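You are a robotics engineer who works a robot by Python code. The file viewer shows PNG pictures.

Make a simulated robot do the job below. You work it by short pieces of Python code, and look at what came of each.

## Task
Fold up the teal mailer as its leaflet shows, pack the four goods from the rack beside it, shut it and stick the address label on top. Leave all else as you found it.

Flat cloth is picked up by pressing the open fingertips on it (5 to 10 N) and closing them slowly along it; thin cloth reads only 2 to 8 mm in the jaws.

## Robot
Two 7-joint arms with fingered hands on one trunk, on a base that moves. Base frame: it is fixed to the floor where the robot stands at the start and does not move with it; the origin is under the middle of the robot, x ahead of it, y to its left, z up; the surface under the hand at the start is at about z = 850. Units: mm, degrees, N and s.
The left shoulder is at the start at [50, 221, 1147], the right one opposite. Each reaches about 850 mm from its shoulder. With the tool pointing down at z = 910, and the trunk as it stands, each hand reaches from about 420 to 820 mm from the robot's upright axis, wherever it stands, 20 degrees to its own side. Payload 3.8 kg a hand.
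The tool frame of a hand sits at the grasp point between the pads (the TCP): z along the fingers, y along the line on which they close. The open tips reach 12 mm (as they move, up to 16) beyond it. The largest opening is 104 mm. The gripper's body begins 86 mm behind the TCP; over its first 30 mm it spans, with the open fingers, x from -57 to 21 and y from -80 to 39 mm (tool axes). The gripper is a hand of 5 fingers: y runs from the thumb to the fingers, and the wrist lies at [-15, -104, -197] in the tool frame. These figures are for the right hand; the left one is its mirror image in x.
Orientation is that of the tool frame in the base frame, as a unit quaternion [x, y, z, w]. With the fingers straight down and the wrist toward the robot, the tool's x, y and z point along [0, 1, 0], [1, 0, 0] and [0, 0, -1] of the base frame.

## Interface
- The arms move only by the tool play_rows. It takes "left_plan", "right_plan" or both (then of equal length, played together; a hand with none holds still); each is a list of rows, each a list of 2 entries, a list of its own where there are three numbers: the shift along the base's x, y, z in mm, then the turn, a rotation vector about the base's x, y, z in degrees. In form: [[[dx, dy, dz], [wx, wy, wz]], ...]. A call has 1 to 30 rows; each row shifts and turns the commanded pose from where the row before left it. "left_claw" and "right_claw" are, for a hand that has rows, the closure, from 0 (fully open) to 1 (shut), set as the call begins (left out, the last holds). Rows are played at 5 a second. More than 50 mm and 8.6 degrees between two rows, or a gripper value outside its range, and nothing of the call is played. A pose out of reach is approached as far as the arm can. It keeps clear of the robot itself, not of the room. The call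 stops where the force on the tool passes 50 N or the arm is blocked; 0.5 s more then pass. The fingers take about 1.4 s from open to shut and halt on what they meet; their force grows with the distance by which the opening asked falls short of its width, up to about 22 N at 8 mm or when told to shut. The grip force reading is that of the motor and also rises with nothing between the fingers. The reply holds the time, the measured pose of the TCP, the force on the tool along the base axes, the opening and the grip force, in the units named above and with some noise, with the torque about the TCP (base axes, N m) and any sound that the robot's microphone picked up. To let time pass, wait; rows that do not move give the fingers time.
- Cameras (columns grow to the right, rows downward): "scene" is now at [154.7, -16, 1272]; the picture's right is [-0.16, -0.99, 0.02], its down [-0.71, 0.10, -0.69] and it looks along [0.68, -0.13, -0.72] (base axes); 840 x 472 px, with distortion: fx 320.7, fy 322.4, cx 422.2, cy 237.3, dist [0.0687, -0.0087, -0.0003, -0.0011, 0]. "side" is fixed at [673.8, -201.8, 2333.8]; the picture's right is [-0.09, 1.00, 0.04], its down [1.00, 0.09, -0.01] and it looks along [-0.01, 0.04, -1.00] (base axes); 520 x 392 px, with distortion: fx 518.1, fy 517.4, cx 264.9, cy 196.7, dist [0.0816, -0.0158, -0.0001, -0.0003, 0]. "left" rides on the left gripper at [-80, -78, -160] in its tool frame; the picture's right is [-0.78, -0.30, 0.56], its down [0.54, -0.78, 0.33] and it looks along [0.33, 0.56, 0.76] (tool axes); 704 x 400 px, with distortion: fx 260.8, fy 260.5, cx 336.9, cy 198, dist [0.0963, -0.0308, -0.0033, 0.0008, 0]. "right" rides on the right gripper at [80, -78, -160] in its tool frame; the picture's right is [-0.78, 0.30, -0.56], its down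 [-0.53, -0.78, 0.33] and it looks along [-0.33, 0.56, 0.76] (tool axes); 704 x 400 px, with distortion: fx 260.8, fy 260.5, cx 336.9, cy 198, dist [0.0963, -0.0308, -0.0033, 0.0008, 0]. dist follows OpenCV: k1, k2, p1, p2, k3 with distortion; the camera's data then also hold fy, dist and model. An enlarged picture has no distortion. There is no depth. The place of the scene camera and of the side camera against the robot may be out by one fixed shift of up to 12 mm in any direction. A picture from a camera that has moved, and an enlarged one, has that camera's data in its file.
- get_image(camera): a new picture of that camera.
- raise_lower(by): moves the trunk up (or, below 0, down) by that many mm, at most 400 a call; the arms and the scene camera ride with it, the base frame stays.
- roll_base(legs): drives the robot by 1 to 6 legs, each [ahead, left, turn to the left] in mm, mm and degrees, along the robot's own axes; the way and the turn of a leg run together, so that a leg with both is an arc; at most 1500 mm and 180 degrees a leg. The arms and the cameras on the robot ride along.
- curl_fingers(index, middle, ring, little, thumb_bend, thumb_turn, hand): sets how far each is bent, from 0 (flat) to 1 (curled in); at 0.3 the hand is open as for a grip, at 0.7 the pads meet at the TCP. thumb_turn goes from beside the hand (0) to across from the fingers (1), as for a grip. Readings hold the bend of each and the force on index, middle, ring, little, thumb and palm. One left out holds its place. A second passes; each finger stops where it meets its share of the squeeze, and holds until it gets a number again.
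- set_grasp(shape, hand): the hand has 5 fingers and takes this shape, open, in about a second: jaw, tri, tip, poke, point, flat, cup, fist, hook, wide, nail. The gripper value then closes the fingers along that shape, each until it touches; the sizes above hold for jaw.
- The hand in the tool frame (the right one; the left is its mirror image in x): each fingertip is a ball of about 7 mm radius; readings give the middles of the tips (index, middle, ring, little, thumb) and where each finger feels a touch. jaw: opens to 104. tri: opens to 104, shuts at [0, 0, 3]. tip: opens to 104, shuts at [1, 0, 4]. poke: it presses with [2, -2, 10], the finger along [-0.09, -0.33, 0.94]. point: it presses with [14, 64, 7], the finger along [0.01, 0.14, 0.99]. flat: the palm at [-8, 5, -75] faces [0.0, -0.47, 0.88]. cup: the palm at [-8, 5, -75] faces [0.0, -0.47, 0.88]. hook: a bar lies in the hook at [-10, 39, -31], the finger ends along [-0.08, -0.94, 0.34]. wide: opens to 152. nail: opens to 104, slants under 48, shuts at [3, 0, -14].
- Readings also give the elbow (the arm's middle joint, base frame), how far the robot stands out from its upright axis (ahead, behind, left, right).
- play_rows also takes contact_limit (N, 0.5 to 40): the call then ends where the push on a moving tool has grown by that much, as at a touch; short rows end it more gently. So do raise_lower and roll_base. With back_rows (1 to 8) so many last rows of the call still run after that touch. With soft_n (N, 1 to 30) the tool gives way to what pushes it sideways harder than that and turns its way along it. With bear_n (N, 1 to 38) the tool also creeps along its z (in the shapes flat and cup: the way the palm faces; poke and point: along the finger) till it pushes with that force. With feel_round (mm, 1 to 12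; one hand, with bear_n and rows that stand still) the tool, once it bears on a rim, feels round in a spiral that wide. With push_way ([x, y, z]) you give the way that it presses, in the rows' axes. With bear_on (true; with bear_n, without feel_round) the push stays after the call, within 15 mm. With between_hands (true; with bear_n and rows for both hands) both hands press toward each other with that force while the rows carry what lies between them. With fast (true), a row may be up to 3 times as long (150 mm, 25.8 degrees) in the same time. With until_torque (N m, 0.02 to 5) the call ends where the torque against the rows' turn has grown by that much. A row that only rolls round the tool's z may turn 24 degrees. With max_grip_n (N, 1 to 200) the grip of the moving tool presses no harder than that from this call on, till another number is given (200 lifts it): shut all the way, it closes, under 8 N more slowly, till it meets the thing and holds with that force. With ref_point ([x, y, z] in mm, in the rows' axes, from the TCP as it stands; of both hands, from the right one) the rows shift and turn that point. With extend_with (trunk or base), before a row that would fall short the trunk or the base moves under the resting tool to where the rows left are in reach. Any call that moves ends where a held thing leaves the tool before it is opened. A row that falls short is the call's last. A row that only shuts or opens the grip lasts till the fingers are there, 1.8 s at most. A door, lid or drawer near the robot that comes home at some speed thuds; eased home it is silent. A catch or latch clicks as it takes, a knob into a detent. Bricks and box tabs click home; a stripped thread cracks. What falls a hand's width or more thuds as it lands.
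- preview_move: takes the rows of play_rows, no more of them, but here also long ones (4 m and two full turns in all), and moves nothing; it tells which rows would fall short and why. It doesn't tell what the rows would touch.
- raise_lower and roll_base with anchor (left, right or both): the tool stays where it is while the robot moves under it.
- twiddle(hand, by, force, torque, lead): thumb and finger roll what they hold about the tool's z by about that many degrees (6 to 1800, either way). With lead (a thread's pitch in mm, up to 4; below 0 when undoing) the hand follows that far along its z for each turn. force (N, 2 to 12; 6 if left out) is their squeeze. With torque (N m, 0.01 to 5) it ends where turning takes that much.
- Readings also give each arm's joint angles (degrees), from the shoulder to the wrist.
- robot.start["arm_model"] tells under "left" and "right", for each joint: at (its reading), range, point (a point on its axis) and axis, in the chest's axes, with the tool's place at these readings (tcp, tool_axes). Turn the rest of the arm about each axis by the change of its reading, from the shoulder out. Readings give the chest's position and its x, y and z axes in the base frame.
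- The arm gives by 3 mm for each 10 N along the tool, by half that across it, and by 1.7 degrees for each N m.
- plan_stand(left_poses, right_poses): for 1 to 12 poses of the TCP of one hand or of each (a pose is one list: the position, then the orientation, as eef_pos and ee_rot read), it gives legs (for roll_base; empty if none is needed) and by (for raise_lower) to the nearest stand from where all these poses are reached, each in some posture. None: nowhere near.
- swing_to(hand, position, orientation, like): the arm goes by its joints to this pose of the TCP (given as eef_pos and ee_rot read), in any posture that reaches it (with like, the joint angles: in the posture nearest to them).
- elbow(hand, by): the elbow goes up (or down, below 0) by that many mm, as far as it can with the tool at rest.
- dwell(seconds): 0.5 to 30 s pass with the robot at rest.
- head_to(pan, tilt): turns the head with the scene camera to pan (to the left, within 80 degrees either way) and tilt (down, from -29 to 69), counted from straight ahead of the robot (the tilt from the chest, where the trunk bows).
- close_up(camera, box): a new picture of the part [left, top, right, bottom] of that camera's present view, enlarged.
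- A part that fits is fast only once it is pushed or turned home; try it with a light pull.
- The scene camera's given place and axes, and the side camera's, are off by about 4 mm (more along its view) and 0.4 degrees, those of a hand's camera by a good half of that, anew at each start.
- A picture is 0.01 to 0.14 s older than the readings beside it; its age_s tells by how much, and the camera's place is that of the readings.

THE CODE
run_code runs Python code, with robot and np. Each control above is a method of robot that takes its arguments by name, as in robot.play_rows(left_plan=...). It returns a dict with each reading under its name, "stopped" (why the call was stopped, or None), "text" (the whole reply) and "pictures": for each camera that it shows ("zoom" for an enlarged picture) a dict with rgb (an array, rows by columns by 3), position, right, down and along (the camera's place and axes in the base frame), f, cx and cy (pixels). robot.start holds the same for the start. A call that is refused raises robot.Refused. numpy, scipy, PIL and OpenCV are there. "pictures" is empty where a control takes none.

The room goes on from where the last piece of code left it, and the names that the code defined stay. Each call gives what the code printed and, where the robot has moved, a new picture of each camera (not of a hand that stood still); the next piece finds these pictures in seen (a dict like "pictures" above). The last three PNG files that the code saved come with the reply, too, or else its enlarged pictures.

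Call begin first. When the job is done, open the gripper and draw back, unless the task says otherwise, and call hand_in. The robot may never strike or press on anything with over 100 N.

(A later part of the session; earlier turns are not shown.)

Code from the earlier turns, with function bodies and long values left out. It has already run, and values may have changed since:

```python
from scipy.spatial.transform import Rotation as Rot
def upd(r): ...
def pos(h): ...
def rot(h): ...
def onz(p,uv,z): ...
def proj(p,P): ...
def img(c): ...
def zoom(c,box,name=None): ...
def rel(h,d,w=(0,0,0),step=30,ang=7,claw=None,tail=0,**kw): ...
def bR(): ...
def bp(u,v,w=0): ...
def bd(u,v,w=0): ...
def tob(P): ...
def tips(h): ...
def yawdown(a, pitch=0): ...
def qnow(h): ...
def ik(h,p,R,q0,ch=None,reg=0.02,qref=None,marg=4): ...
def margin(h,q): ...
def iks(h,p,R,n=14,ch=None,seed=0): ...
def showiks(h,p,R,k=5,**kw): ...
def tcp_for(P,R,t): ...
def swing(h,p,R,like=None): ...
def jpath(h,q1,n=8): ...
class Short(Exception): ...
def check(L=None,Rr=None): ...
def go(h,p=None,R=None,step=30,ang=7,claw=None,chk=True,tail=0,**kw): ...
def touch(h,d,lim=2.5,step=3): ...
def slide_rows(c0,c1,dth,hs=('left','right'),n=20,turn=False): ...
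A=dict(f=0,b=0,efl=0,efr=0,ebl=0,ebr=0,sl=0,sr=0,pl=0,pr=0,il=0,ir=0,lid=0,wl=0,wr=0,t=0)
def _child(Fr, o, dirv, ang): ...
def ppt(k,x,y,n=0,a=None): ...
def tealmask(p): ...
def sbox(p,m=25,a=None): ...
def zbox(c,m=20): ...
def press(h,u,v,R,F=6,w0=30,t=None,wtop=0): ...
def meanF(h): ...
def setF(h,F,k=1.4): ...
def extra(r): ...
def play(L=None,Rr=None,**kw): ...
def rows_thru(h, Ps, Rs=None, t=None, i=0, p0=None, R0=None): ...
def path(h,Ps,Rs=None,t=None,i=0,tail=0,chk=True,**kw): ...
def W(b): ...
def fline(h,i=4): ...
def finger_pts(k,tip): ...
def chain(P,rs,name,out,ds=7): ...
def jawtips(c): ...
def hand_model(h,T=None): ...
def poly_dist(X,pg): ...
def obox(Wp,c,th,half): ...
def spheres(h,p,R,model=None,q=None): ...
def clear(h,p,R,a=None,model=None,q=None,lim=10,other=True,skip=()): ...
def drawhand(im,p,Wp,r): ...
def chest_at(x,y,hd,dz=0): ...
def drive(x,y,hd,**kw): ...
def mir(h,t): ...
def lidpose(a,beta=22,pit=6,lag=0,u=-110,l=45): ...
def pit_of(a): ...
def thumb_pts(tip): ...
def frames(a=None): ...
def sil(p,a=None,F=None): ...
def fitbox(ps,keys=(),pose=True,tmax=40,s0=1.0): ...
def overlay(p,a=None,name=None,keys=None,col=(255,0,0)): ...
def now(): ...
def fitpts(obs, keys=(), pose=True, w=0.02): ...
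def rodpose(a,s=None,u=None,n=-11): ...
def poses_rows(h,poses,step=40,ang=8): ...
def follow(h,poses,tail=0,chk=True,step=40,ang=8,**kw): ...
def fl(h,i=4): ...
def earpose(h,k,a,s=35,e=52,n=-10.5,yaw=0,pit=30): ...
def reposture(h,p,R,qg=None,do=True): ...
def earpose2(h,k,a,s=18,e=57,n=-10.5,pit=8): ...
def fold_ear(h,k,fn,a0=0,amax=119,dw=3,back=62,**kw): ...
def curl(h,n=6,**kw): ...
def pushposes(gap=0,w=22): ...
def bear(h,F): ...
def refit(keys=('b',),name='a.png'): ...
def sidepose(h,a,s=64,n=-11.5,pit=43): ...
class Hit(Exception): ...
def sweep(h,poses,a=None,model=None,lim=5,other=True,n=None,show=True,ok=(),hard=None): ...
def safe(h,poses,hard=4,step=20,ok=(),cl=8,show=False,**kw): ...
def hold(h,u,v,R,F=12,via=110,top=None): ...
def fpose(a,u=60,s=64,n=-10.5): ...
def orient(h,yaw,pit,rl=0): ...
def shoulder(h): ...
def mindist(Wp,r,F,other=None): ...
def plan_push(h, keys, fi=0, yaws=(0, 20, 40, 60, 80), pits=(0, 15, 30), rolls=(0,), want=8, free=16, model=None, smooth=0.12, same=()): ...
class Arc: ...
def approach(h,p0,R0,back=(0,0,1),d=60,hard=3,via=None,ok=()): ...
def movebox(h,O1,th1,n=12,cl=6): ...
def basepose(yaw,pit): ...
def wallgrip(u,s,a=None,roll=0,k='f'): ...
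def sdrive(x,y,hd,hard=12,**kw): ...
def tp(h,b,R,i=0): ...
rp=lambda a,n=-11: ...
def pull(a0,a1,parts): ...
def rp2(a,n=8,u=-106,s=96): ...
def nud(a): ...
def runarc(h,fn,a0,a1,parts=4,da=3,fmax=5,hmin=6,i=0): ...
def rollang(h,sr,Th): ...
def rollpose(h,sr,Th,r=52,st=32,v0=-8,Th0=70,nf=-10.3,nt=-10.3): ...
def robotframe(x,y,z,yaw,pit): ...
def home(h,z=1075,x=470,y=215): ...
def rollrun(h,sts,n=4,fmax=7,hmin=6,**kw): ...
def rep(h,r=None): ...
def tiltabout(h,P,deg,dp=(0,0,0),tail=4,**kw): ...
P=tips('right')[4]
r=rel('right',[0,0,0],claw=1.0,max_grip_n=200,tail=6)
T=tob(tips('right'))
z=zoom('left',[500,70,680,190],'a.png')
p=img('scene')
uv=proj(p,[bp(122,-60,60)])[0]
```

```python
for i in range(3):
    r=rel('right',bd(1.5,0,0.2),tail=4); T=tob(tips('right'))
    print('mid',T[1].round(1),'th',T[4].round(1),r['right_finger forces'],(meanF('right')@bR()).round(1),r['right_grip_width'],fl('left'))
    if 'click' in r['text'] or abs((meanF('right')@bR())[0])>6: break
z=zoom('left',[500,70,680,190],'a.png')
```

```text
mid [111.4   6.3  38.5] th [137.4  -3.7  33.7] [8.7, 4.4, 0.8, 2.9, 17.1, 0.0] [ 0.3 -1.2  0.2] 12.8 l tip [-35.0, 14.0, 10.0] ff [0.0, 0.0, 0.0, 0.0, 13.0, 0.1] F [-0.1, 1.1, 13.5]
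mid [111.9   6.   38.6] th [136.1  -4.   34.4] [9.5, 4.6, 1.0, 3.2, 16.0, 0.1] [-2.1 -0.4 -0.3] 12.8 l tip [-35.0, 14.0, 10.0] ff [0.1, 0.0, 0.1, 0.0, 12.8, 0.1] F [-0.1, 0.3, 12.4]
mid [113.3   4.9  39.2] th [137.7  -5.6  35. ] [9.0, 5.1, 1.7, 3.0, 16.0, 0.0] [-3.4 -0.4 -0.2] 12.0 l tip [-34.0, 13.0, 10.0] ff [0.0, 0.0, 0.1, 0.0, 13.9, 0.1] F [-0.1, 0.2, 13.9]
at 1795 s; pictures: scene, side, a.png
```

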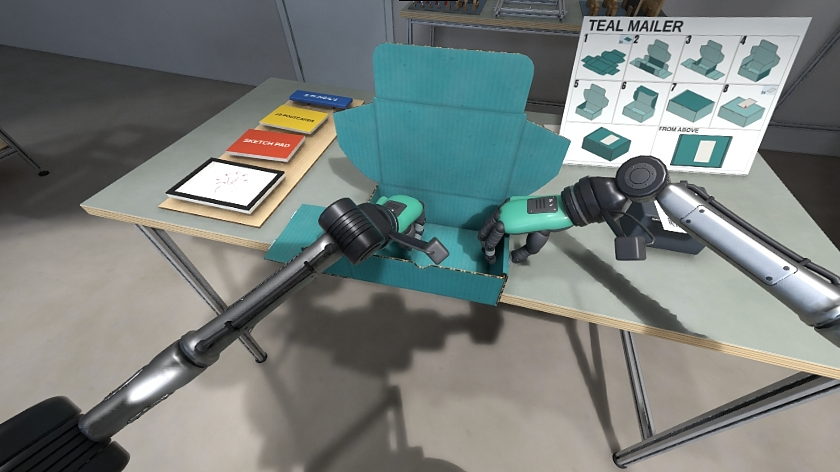

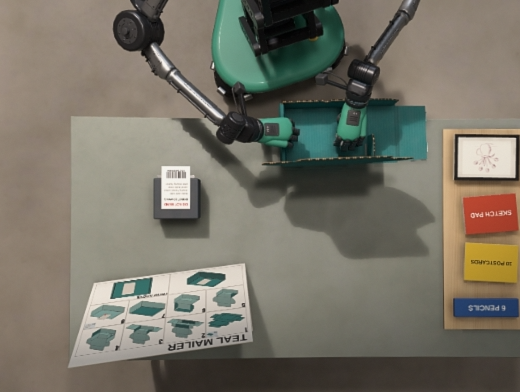

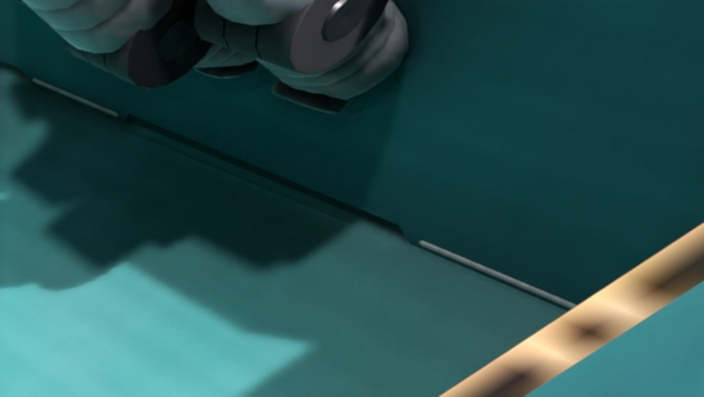

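```python
r=rel('right',bd(-2,0,0),tail=2)
r=rel('right',[0,0,0],claw=0.76,tail=6); print(r['right_grip_width'],r['right_finger forces'])
z=zoom('left',[500,70,680,190],'b.png')
z1,z2=refit((),name=None)
R=yawdown(90,2); p=bp(122.5,-8,19)-R.apply([0,0,3.5])
print(clear('right',p,R,lim=8))
```

```text
25.8 [0.0, 0.0, 0.0, 0.0, 0.0, 0.2]
fit [463.7  15.2 853. ] 7.0 {} 20707 0s
[(5.4, 'little', 'ir'), (5.4, 'middle', 'ir'), (5.7, 'ring', 'ir'), (5.8, 'index', 'ir'), (7.5, 'thumb', 'sr')]
at 1798 s; pictures: scene, right, side, b.png
```

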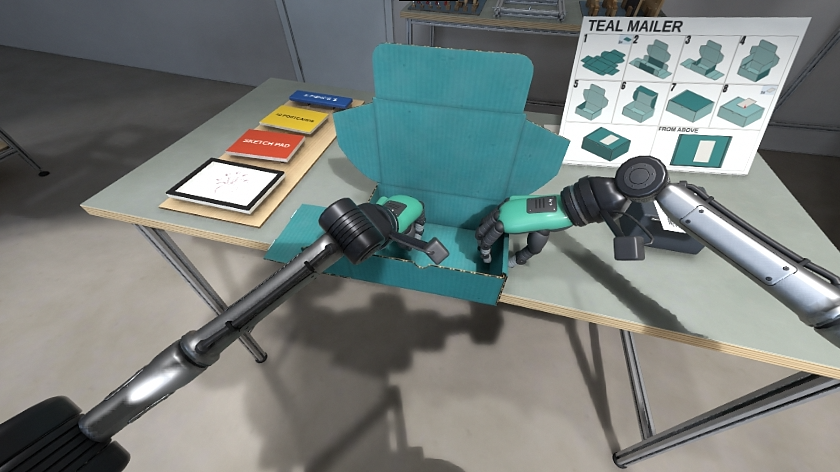

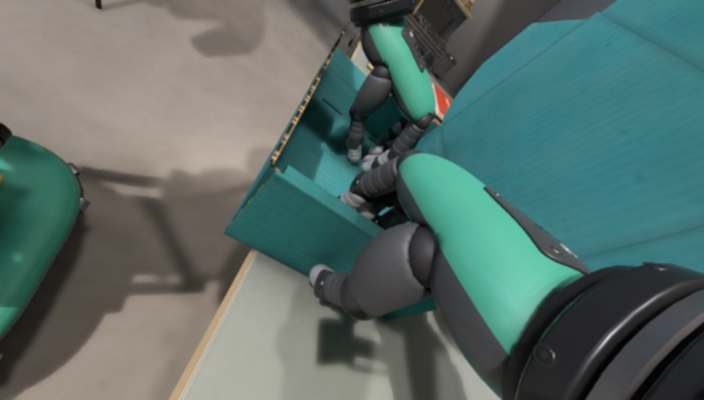

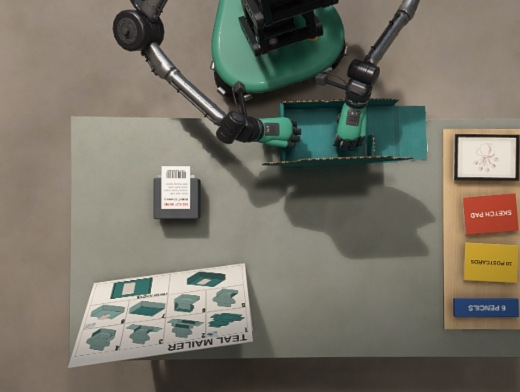

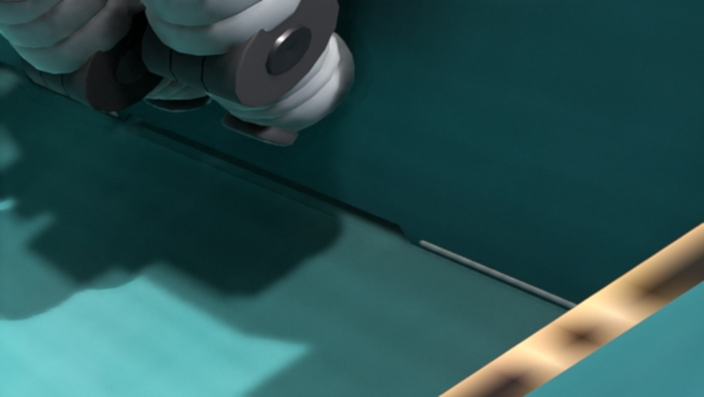

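```python
safe('right',[(p,R)],hard=2,step=5,cl=4)
r=rel('right',[0,0,0],claw=1.0,tail=8); T=tob(tips('right'))
print('mid',T[1].round(1),'th',T[4].round(1),r['right_finger forces'],(meanF('right')@bR()).round(1),r['right_grip_width'],r['right_gripper_force'],fl('left'))
print(extra(r))
z=zoom('left',[500,70,680,190],'a.png')
```

```text
mid [116.2   1.7  19.2] th [135.1  -8.1  18.6] [7.0, 3.9, 1.5, 1.7, 17.6, 0.0] [ 1.3 -0.4  0. ] 9.6 22.3 l tip [-37.0, 11.0, 10.0] ff [0.1, 0.0, 0.1, 0.1, 13.9, 0.1] F [0.6, 0.3, 13.9]
left_mean force: [0.34, -0.55, 13.91] / left_still pressing with: 14 / left_touch: [-, -, -, -, [-3.5, -13.2, 12.1]] / right_mean force: [-0.24, -1.34, 0.05] / right_touch: [[4.2, 4.1, 1.5], [-9.3, 3.6, 2.5], [-28.3, 3.9, -0.6], [-42.4, 5.2, -12.7], [-0.3, -5.5, 2.2]] / stops so far: 1, the hardest at 53 N
at 1802 s; pictures: scene, right, side, a.png
```

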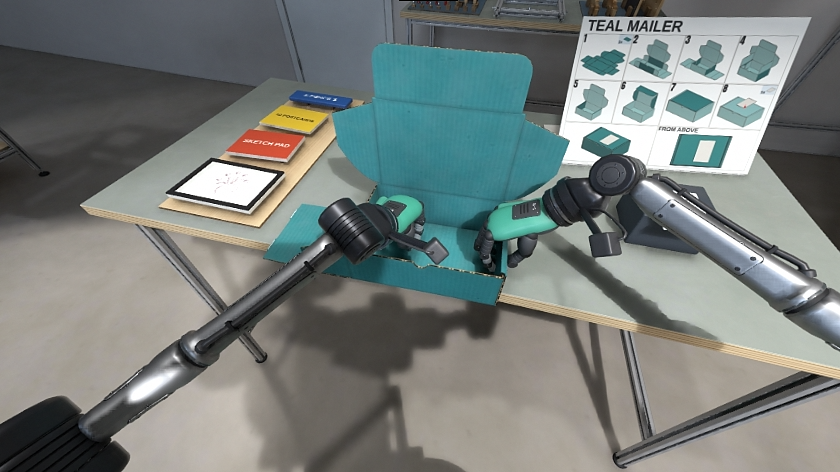

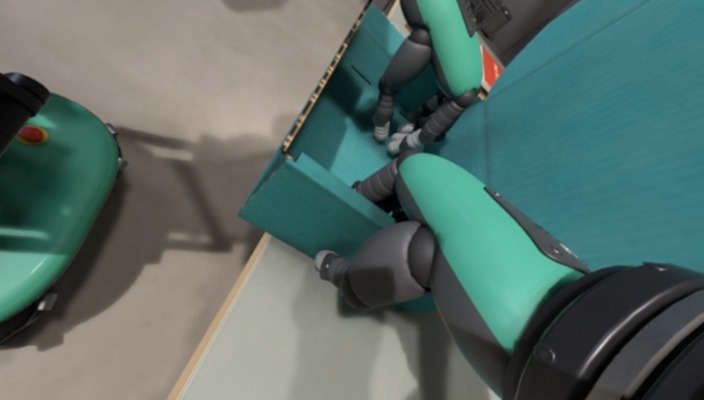

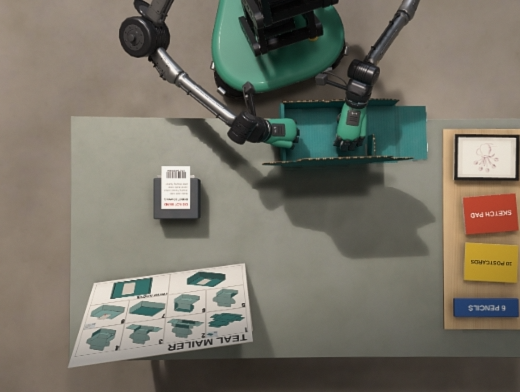

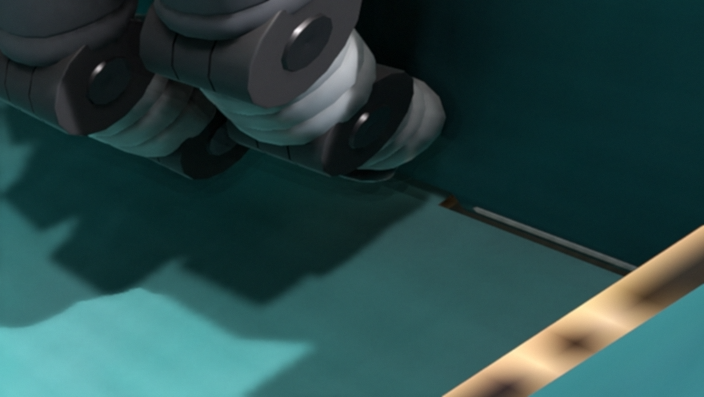

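```python
for i in range(3):
    r=tiltabout('right',tips('right')[4],-3,dp=(0,0,-0.7)); T=tob(tips('right'))
    print('mid',T[1].round(1),'th',T[4].round(1),r['right_finger forces'],(meanF('right')@bR()).round(1),r['right_grip_width'],fl('left'))
    if 'click' in r['text'] or (meanF('right')@bR())[2]>7: break
z=zoom('left',[500,70,680,190],'a.png')
p=img('scene'); uv=proj(p,[bp(122,-60,60)])[0]
z5=zoom('scene',[uv[0]-60,uv[1]-45,uv[0]+45,uv[1]+30],'c.png')
```

```text
mid [115.4   2.9  18.7] th [134.9  -9.1  20.2] [7.4, 3.4, 1.6, 1.7, 17.6, 0.0] [ 3.7 -1.1  0.2] 8.5 l tip [-37.0, 11.0, 10.0] ff [0.1, 0.0, 0.0, 0.0, 13.8, 0.1] F [-0.6, -0.4, 14.3]
mid [115.6   2.8  18.1] th [135.   -9.1  20.5] [7.5, 3.7, 2.1, 1.2, 17.0, 0.0] [ 2.3 -0.1  1.6] 8.1 l tip [-37.0, 11.0, 10.0] ff [0.0, 0.0, 0.0, 0.0, 13.9, 0.0] F [-0.7, 0.0, 13.7]
mid [114.    2.5  17.3] th [132.5  -8.6  20.6] [7.7, 4.0, 2.0, 0.9, 17.5, 0.1] [ 2.6 -0.3  3.1] 8.1 l tip [-37.0, 10.0, 10.0] ff [0.0, 0.0, 0.0, 0.0, 13.0, 0.0] F [-0.9, 0.3, 13.8]
at 1806 s; pictures: scene, right, side, a.png, c.png
```

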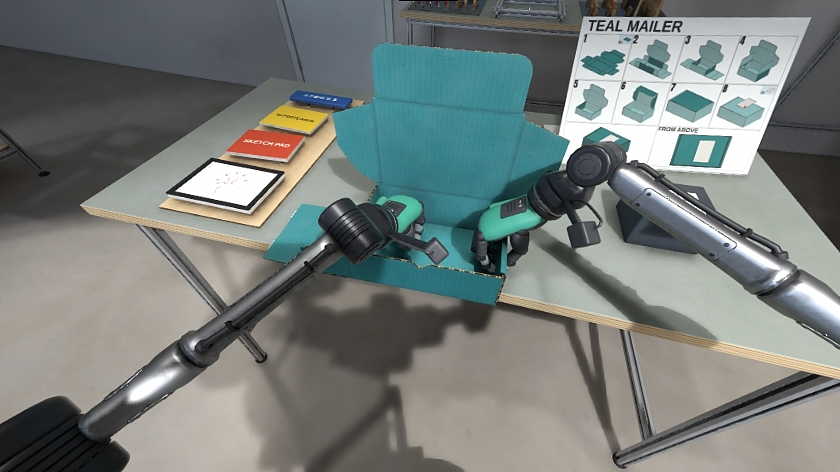

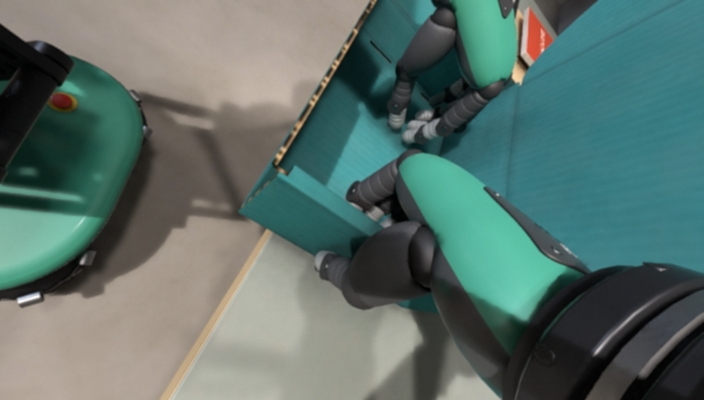

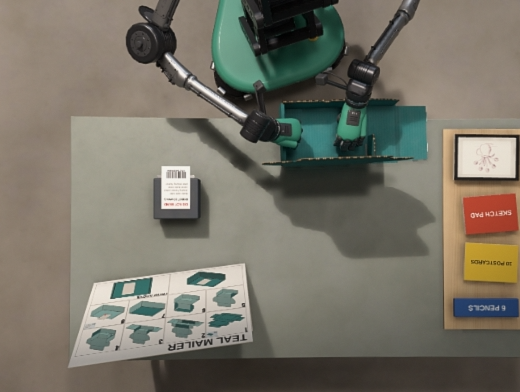

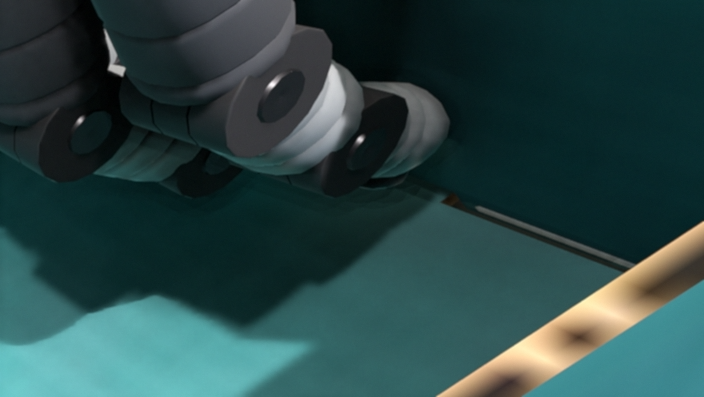

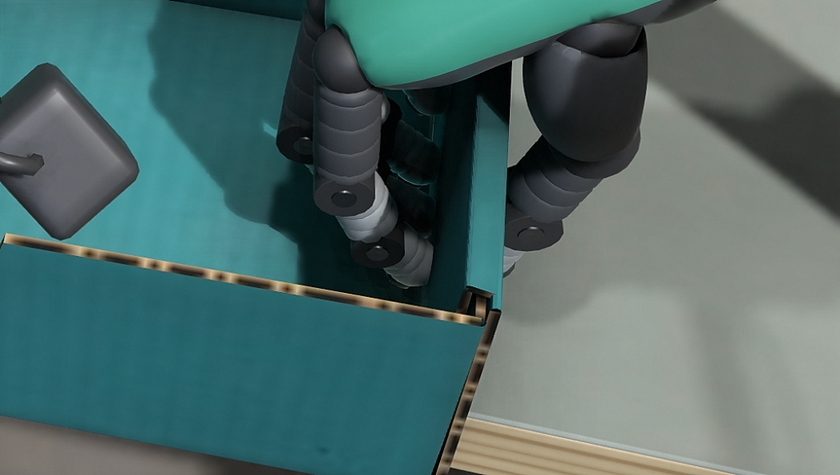

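```python
r=rel('right',bd(1,0,1),tail=2)
r=rel('right',[0,0,0],claw=0.9,tail=6); print(r['right_grip_width'],r['right_finger forces'],extra(r)[-200:])
r=rel('right',[0,0,0],claw=0.72,tail=6); print(r['right_grip_width'],r['right_finger forces'],extra(r)[-200:])
R=yawdown(90,0); p=bp(122.5,-8,55)-R.apply([0,0,3.5])
safe('right',[(p,R)],hard=0,step=8,cl=4)
z=zoom('left',[500,70,680,190],'a.png')
z=zoom('left',[590,120,670,165],'b.png')
p=img('scene'); uv=proj(p,[bp(122,-60,60)])[0]
z5=zoom('scene',[uv[0]-60,uv[1]-45,uv[0]+45,uv[1]+30],'c.png')
```

```text
!! heard: click, click
11.2 [1.1, 0.8, 1.8, 0.1, 3.4, 0.0] 12.1]] / right_mean force: [-0.02, -0.09, 0.94] / right_touch: [[6.1, 4.2, 3.5], [-10.9, 3.9, 4.1], [-27.7, 3.7, 1.6], -, [0.2, -4.7, 0.8]] / heard: click, click / stops so far: 1, the hardest at 53 N
26.8 [0.0, 0.1, 0.1, 0.0, 0.0, 0.1] left_mean force: [0.15, -0.15, 13.93] / left_still pressing with: 14 / left_touch: [-, -, -, -, [-2.8, -12.7, 12.2]] / right_mean force: [-0.14, 0.02, 0.0] / stops so far: 1, the hardest at 53 N
at 1814 s; pictures: scene, right, side, a.png, b.png, c.png
```

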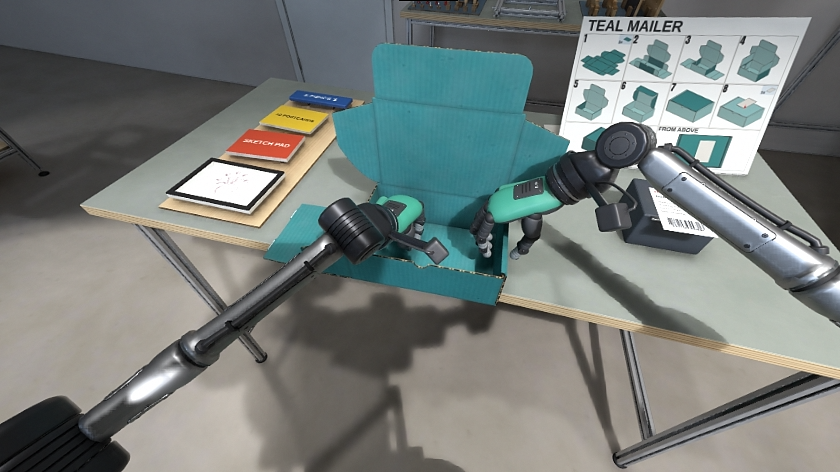

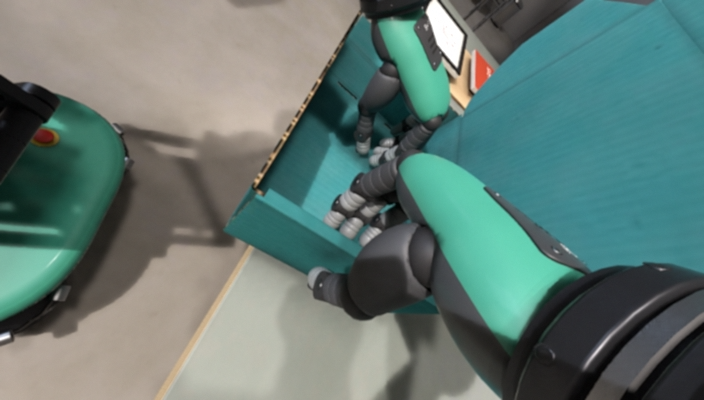

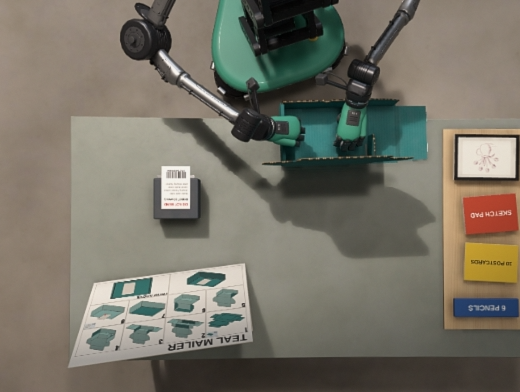

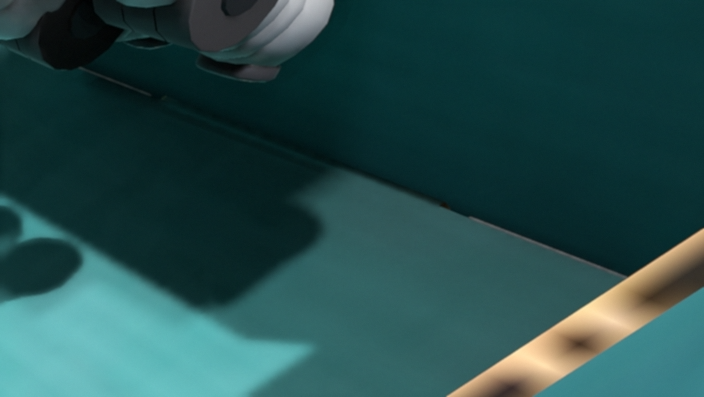

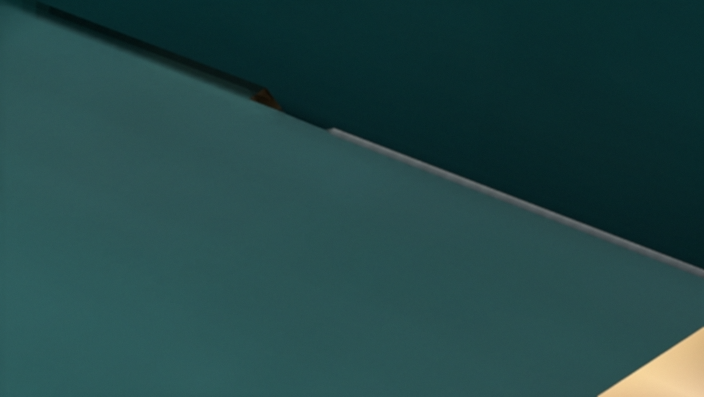

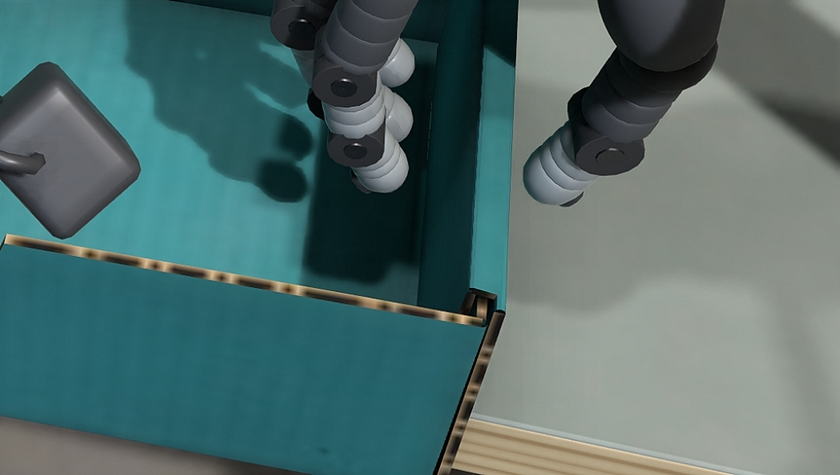

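```python
A.update(rollang('right',90,180))
safe('right',[(pos('right')+[0,0,60],rot('right'))],hard=0,step=12)
rel('right',[0,0,0],claw=0.95,tail=6,max_grip_n=14)
R=yawdown(80,8)
safe('right',[tp('right',(122,2,100),R,4)],hard=2,step=10)
r=rel('right',[0,0,-16],step=2,contact_limit=3); print(fl('right'))
setF('right',8); print(fl('right'))
z=zoom('left',[590,120,670,165],'b.png')
rel('right',[0,0,40],step=10,tail=2)
z=zoom('left',[590,120,670,165],'c.png')
z=zoom('left',[460,60,680,190],'a.png')
```

```text
stopped: stopped in row 7 (right hand): the force on the tool changed by as much as was asked; the comma
r tip [122.0, 3.0, 91.0] ff [0.0, 0.1, 0.0, 0.0, 0.8, 0.0] F [0.9, 0.4, 1.2]
r tip [122.0, 1.0, 91.0] ff [0.1, 0.0, 0.0, 0.0, 5.8, 0.0] F [-0.4, -0.3, 7.3]
at 1827 s; pictures: scene, right, side, b.png, c.png, a.png
```

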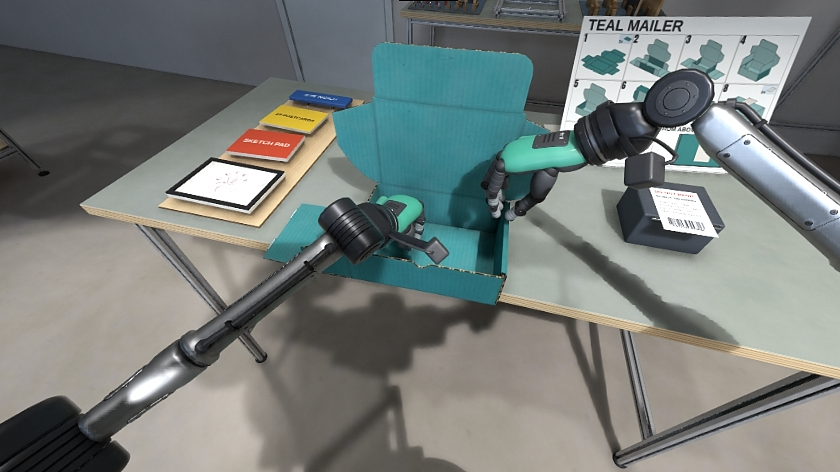

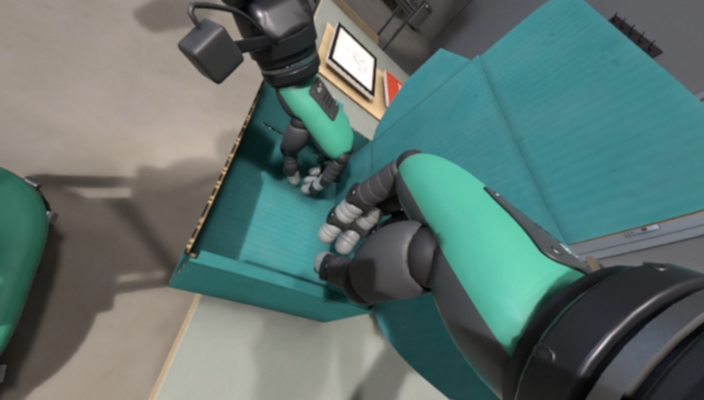

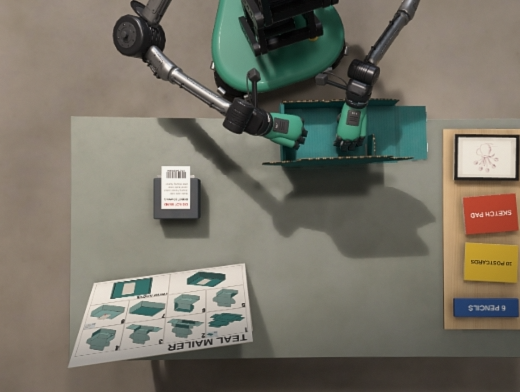

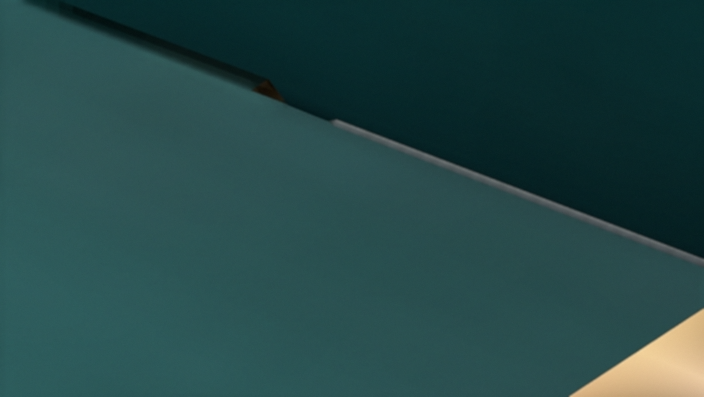

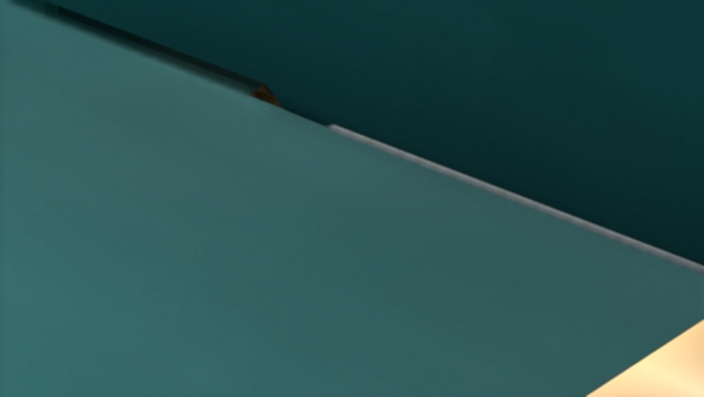

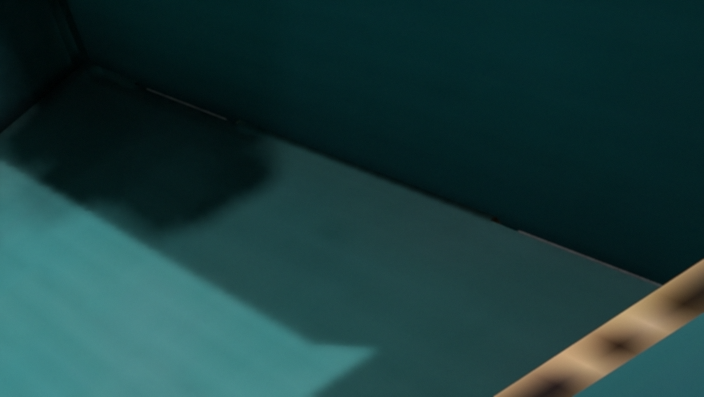

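```python
safe('right',[(bp(200,-20,190),yawdown(45,12))],hard=8,step=25,cl=0,show=True)
safe('left',[(pos('left')+bd(0,0,140),rot('left'))],hard=-3,step=15)
safe('left',[(bp(-130,-40,200),yawdown(-5,16))],hard=8,step=25,cl=0,show=True)
sdrive(-110,-30,6)
upd(robot.head_to(pan=0,tilt=40))
print(tob(pos('left')).round(),tob(pos('right')).round(),qnow('left').round(),qnow('right').round())
z,z2=refit(('f','b','efl','ebl'))
```

```text
leg 0 ikerr 0.0 q [27, 98, -19, 134, 82, -39, 20] []
 leg 0 ikerr 0.0 q [45, 33, -31, 125, 34, -85, 29] []
base [-109.7, -30.6, 6.2] None stops so far: 1, the hardest at 53 N
[-101.  -64.  203.] [ 219. -141.  189.] [ 46.  33. -31. 125.  34. -85.  30.] [ 20. 101. -14. 134.  84. -36.  20.]
fit [465.1  17.2 853. ] 7.5 {'f': 87.6, 'b': 89.6, 'efl': 15.3, 'ebl': 89.7} 24566 1s
at 1839 s; pictures: scene, right, left, side, a.png
```

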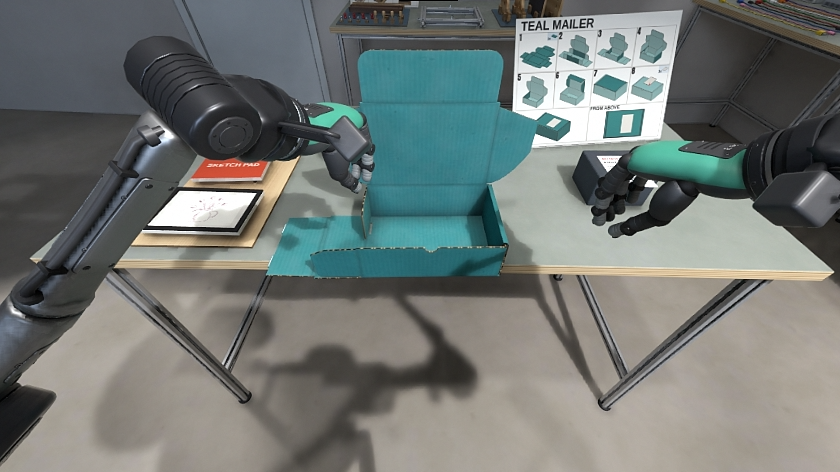

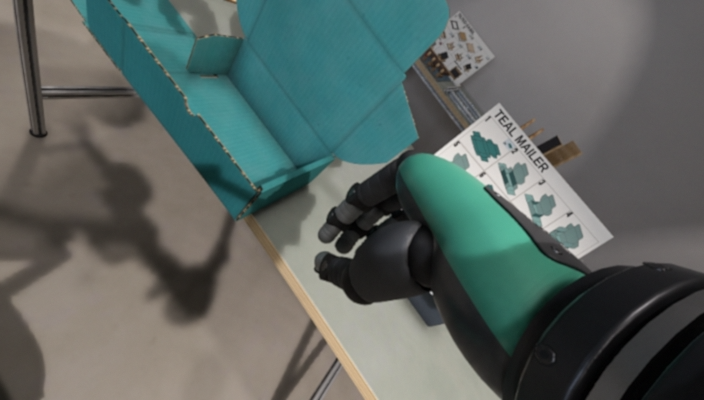

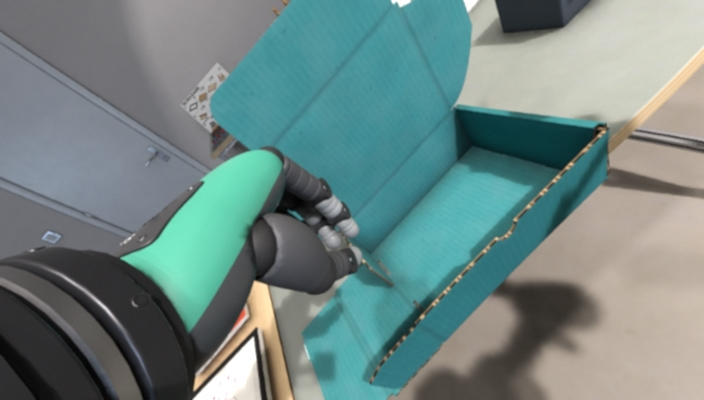

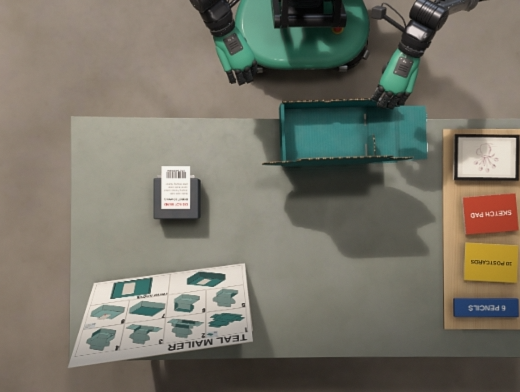

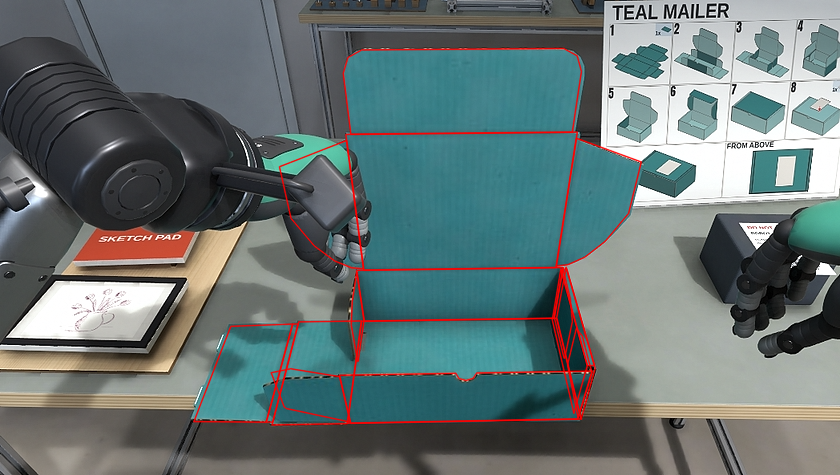

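```python
A['efl']=-2
safe('left',[(bp(-330,0,170),yawdown(0,25))],hard=10,step=25,cl=0,show=True)
rel('left',[0,0,0],tail=1,max_grip_n=200)
curl('left',index=0,middle=0,ring=0,little=0,thumb_bend=0,thumb_turn=0)
Rh=yawdown(22,10)
hold('right',20,8,Rh,F=14,via=135,top=[(bp(120,-30,180),yawdown(30,12))])
af=Arc('left','efl',24,54,-10.5,[-16,-2,15,30,50,75,100,121],fi=4,pits=(20,28,36,44),yaws=(-10,0,10,20,30),rolls=(-10,0,10),free=30,want=12)
p0,R0=af.pose(-16); print(af.pt(-16).round())
via=[tp('left',(-235,-50,125),rot('left'),4),tp('left',(-225,-100,95),R0,4),tp('left',(-185,-116,50),R0,4),(p0,R0)]
sweep('left',via,lim=12)
```

```text
leg 0 ikerr 0.0 q [21, 52, -6, 118, 31, -62, 31] []
left bend [0.0, 0.0, 0.0, 0.0, 0.0, 0.04] tips [[-11.9, 99.7, -27.8], [11.1, 105.6, -19.4], [31.9, 98.0, -24.1], [54.4, 78.1, -38.7], [-107.2, -46.1, -89.7]]
stopped: stopped in row 8 (right hand): the force on the tool changed by as much as was asked; the comma
r tip [20.0, 7.0, 11.0] ff [0.0, 0.1, 0.0, 0.0, 14.1, 0.1] F [1.1, -2.9, 12.0]
(-10, 44, 0) c15 e0 m24 | (-10, 44, 0) c5 e0 m25 | (-10, 44, 0) c12 e0 m25 | (-10, 44, 0) c18 e0 m25 | (-10, 44, 0) c21 e0 m23 | (0, 44, 0) c12 e0 m34 | (10, 44, 0) c12 e0 m44 | (20, 44, 0) c12 e0 m52
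[-172. -108.   23.]
 leg 0 ikerr 0.0 q [17, 46, -12, 105, 23, -46, 29] []
 leg 1 ikerr 0.0 q [-6, 24, 3, 118, -15, -31, 39] []
 leg 2 ikerr 0.0 q [-10, 13, 1, 116, -27, -25, 40] []
 leg 3 ikerr 0.0 q [-8, 8, 1, 110, -32, -21, 40] []
at 1872 s; pictures: scene, right, left, side
```

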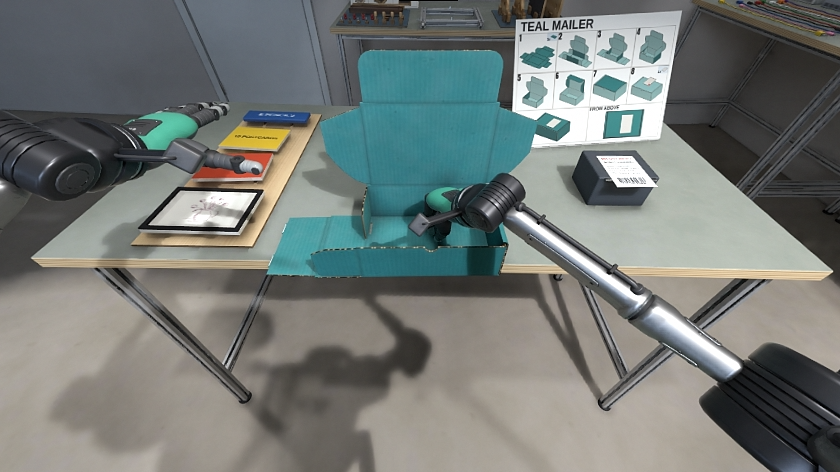

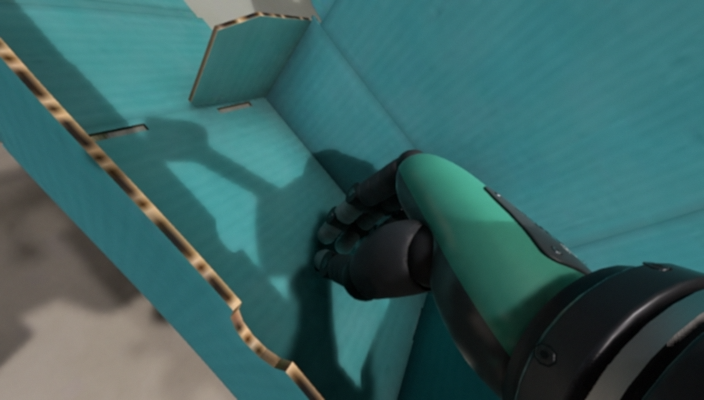

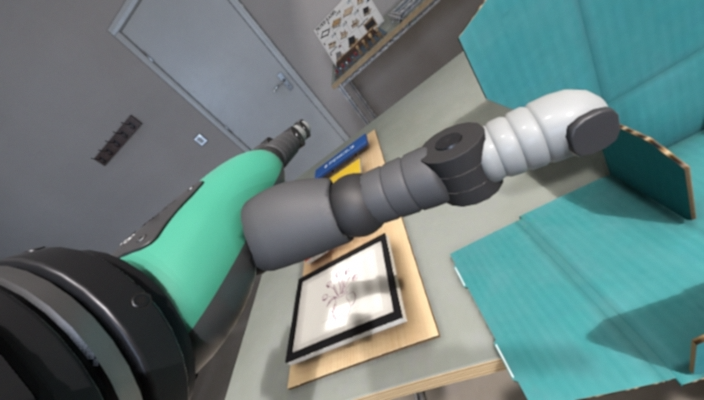

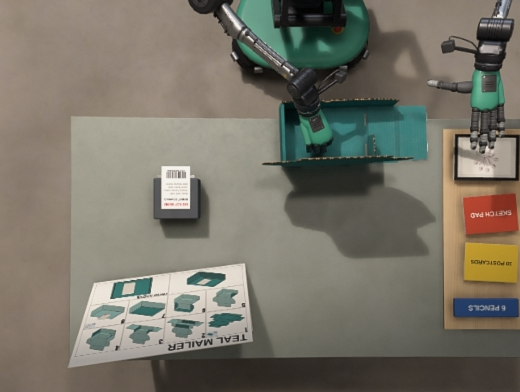

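```python
safe('left',via,hard=5,step=14)
af.run(-16,45,parts=5,fmax=2.5)
af.run(45,121,parts=5,fmax=3.5)
upd(robot.dwell(seconds=3))
af.run(121,60,parts=2,fmax=3.5)
A['efl']=88
R=rot('left')
safe('left',[tp('left',(-190,-45,50),R,4),tp('left',(-205,-50,115),R,4)],hard=3,step=14)
z,z2=refit(('b','efl','f'))
overlay(z2,name='b.png')
```

```text
-1 l tip [-177.0, -95.0, 25.0] ff [0.0, 0.1, 0.0, 0.0, 0.1, 0.0] F [0.1, 0.1, -0.1] hold 13.6
  10 l tip [-177.0, -82.0, 22.0] ff [0.0, 0.1, 0.1, 0.1, 0.1, 0.0] F [0.1, -0.0, -0.2] hold 14.1
  22 l tip [-177.0, -73.0, 25.0] ff [0.1, 0.0, 0.0, 0.1, 0.2, 0.0] F [0.2, 0.0, 0.0] hold 13.8
  33 l tip [-174.0, -65.0, 21.0] ff [0.0, 0.0, 0.0, 0.1, 0.2, 0.0] F [-0.1, -0.1, -0.3] hold 14.3
  45 l tip [-168.0, -55.0, 31.0] ff [0.1, 0.2, 0.0, 0.1, 0.4, 0.1] F [-0.3, -0.1, -0.3] hold 14.2
  63 l tip [-157.0, -39.0, 20.0] ff [0.0, 0.0, 0.1, 0.0, 0.8, 0.1] F [-0.4, -0.4, 0.1] hold 13.9
  77 l tip [-146.0, -35.0, 28.0] ff [0.0, 0.0, 0.1, 0.0, 0.9, 0.1] F [-0.9, -0.1, -0.4] hold 13.9
  92 l tip [-133.0, -31.0, 29.0] ff [0.0, 0.0, 0.0, 0.0, 0.9, 0.1] F [-0.9, -0.2, -0.2] hold 14.3
  106 l tip [-119.0, -27.0, 24.0] ff [0.0, 0.0, 0.0, 0.1, 0.7, 0.0] F [-1.0, 0.0, -0.5] hold 14.4
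  121 l tip [-103.0, -28.0, 34.0] ff [0.0, 0.1, 0.0, 0.0, 1.0, 0.1] F [-0.8, 0.3, 0.3] hold 14.1
  89 l tip [-133.0, -31.0, 26.0] ff [0.1, 0.1, 0.0, 0.0, 0.0, 0.1] F [-0.2, 0.0, 0.2] hold 13.4
  60 l tip [-159.0, -39.0, 29.0] ff [0.1, 0.0, 0.0, 0.1, 0.0, 0.1] F [0.2, -0.0, 0.3] hold 13.6
fit [464.8  16.7 853. ] 7.3 {'b': 89.9, 'efl': 103.1, 'f': 87.0} 19445 0s
at 1919 s; pictures: scene, left, side, a.png, b.png
```

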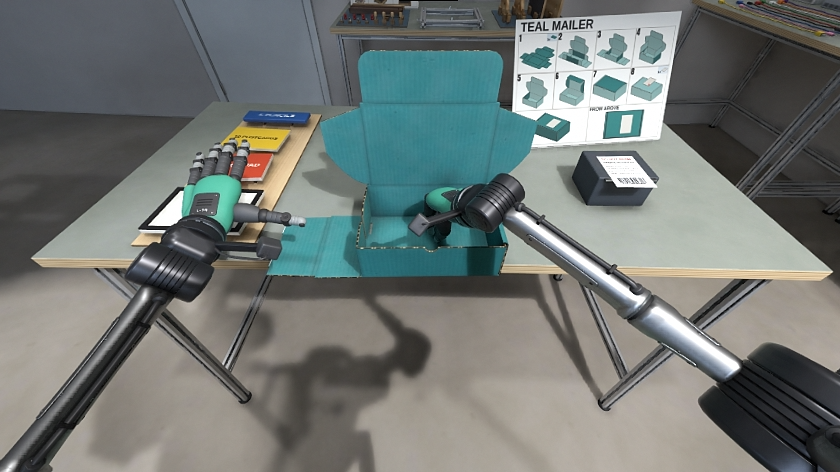

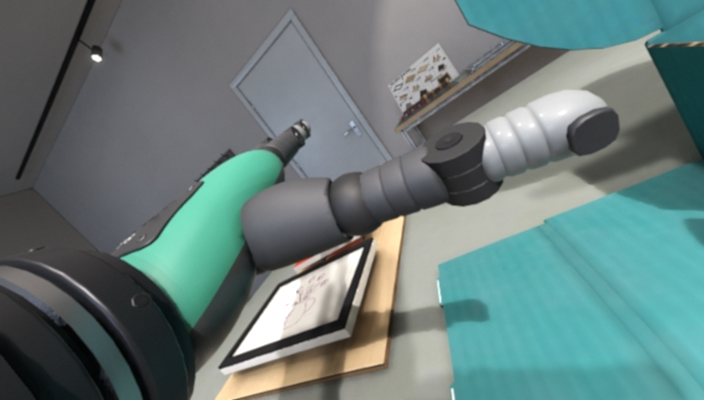

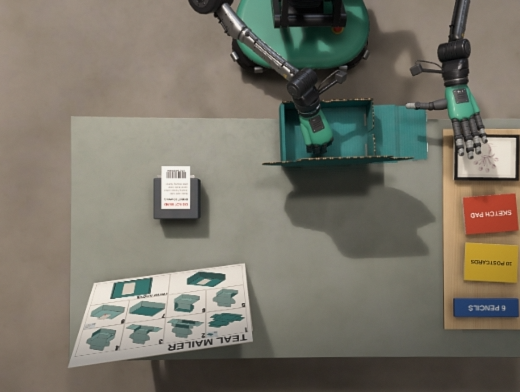

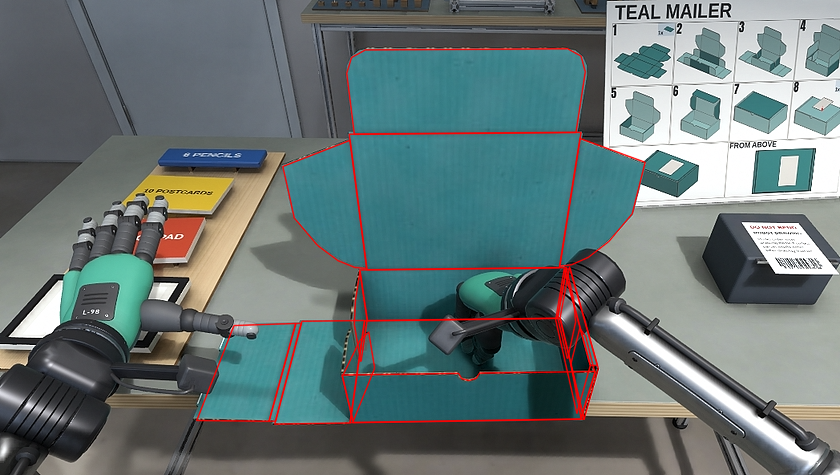

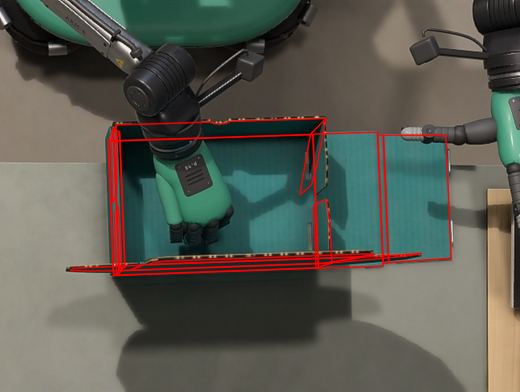

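```python
A['efl']=88
safe('left',[tp('left',(-260,-30,120),orient('left',5,42),0),tp('left',(-215,-125,60),orient('left',0,40),0)],hard=5,step=20,cl=0,show=True)
curl('left',index=0,middle=0.6,ring=0.6,little=0.6,thumb_bend=0,thumb_turn=0)
p0,R0=sidepose('left',-10)
via=[(p0+bd(0,-45,50),R0),(p0+bd(0,-40,0),R0),(p0,R0)]
safe('left',via[:2],hard=5,step=14,show=True)
safe('left',via[2:],hard=2,step=6,cl=3)
runarc('left',lambda a: sidepose('left',a),-10,70,parts=5,fmax=4)
A['sl']=74
z,z2=refit(('sl','b'))
```

```text
leg 0 ikerr 0.0 q [-19, 35, -1, 125, -15, -22, 47] []
 leg 1 ikerr 0.0 q [-38, 8, -3, 130, -38, -13, 43] []
left bend [0.0, 0.6, 0.6, 0.45, 0.0, 0.04] tips [[-11.9, 99.7, -27.8], [10.8, 19.5, 4.1], [27.7, 20.8, 0.1], [45.5, 39.7, -12.2], [-106.6, -45.5, -89.7]]
 leg 0 ikerr 0.0 q [-33, -5, -3, 119, -46, -1, 40] []
 leg 1 ikerr 0.0 q [-29, -12, 3, 108, -47, 9, 37] []
  8 l tip [-191.0, -66.0, -3.0] ff [1.2, 0.0, 0.0, 0.1, 0.0, 0.1] F [-0.2, 0.1, -1.2] hold 15.1
  26 l tip [-187.0, -61.0, 8.0] ff [1.5, 0.1, 0.0, 0.1, 0.0, 0.0] F [-0.7, -1.1, -2.0] hold 14.4
  40 l tip [-183.0, -54.0, 32.0] ff [1.8, 0.0, 0.0, 0.0, 0.0, 0.0] F [-1.0, -0.0, -1.7] hold 14.8
  55 l tip [-171.0, -50.0, 42.0] ff [1.5, 0.0, 0.1, 0.1, 0.0, 0.0] F [-1.5, -0.3, -0.9] hold 13.4
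  70 l tip [-153.0, -51.0, 72.0] ff [3.8, 0.0, 0.0, 0.0, 0.0, 0.0] F [-0.9, 0.0, -0.5] hold 13.9
fit [465.1  15.9 853. ] 7.2 {'sl': 70.3, 'b': 89.6} 19608 1s
at 1951 s; pictures: scene, left, side, a.png
```

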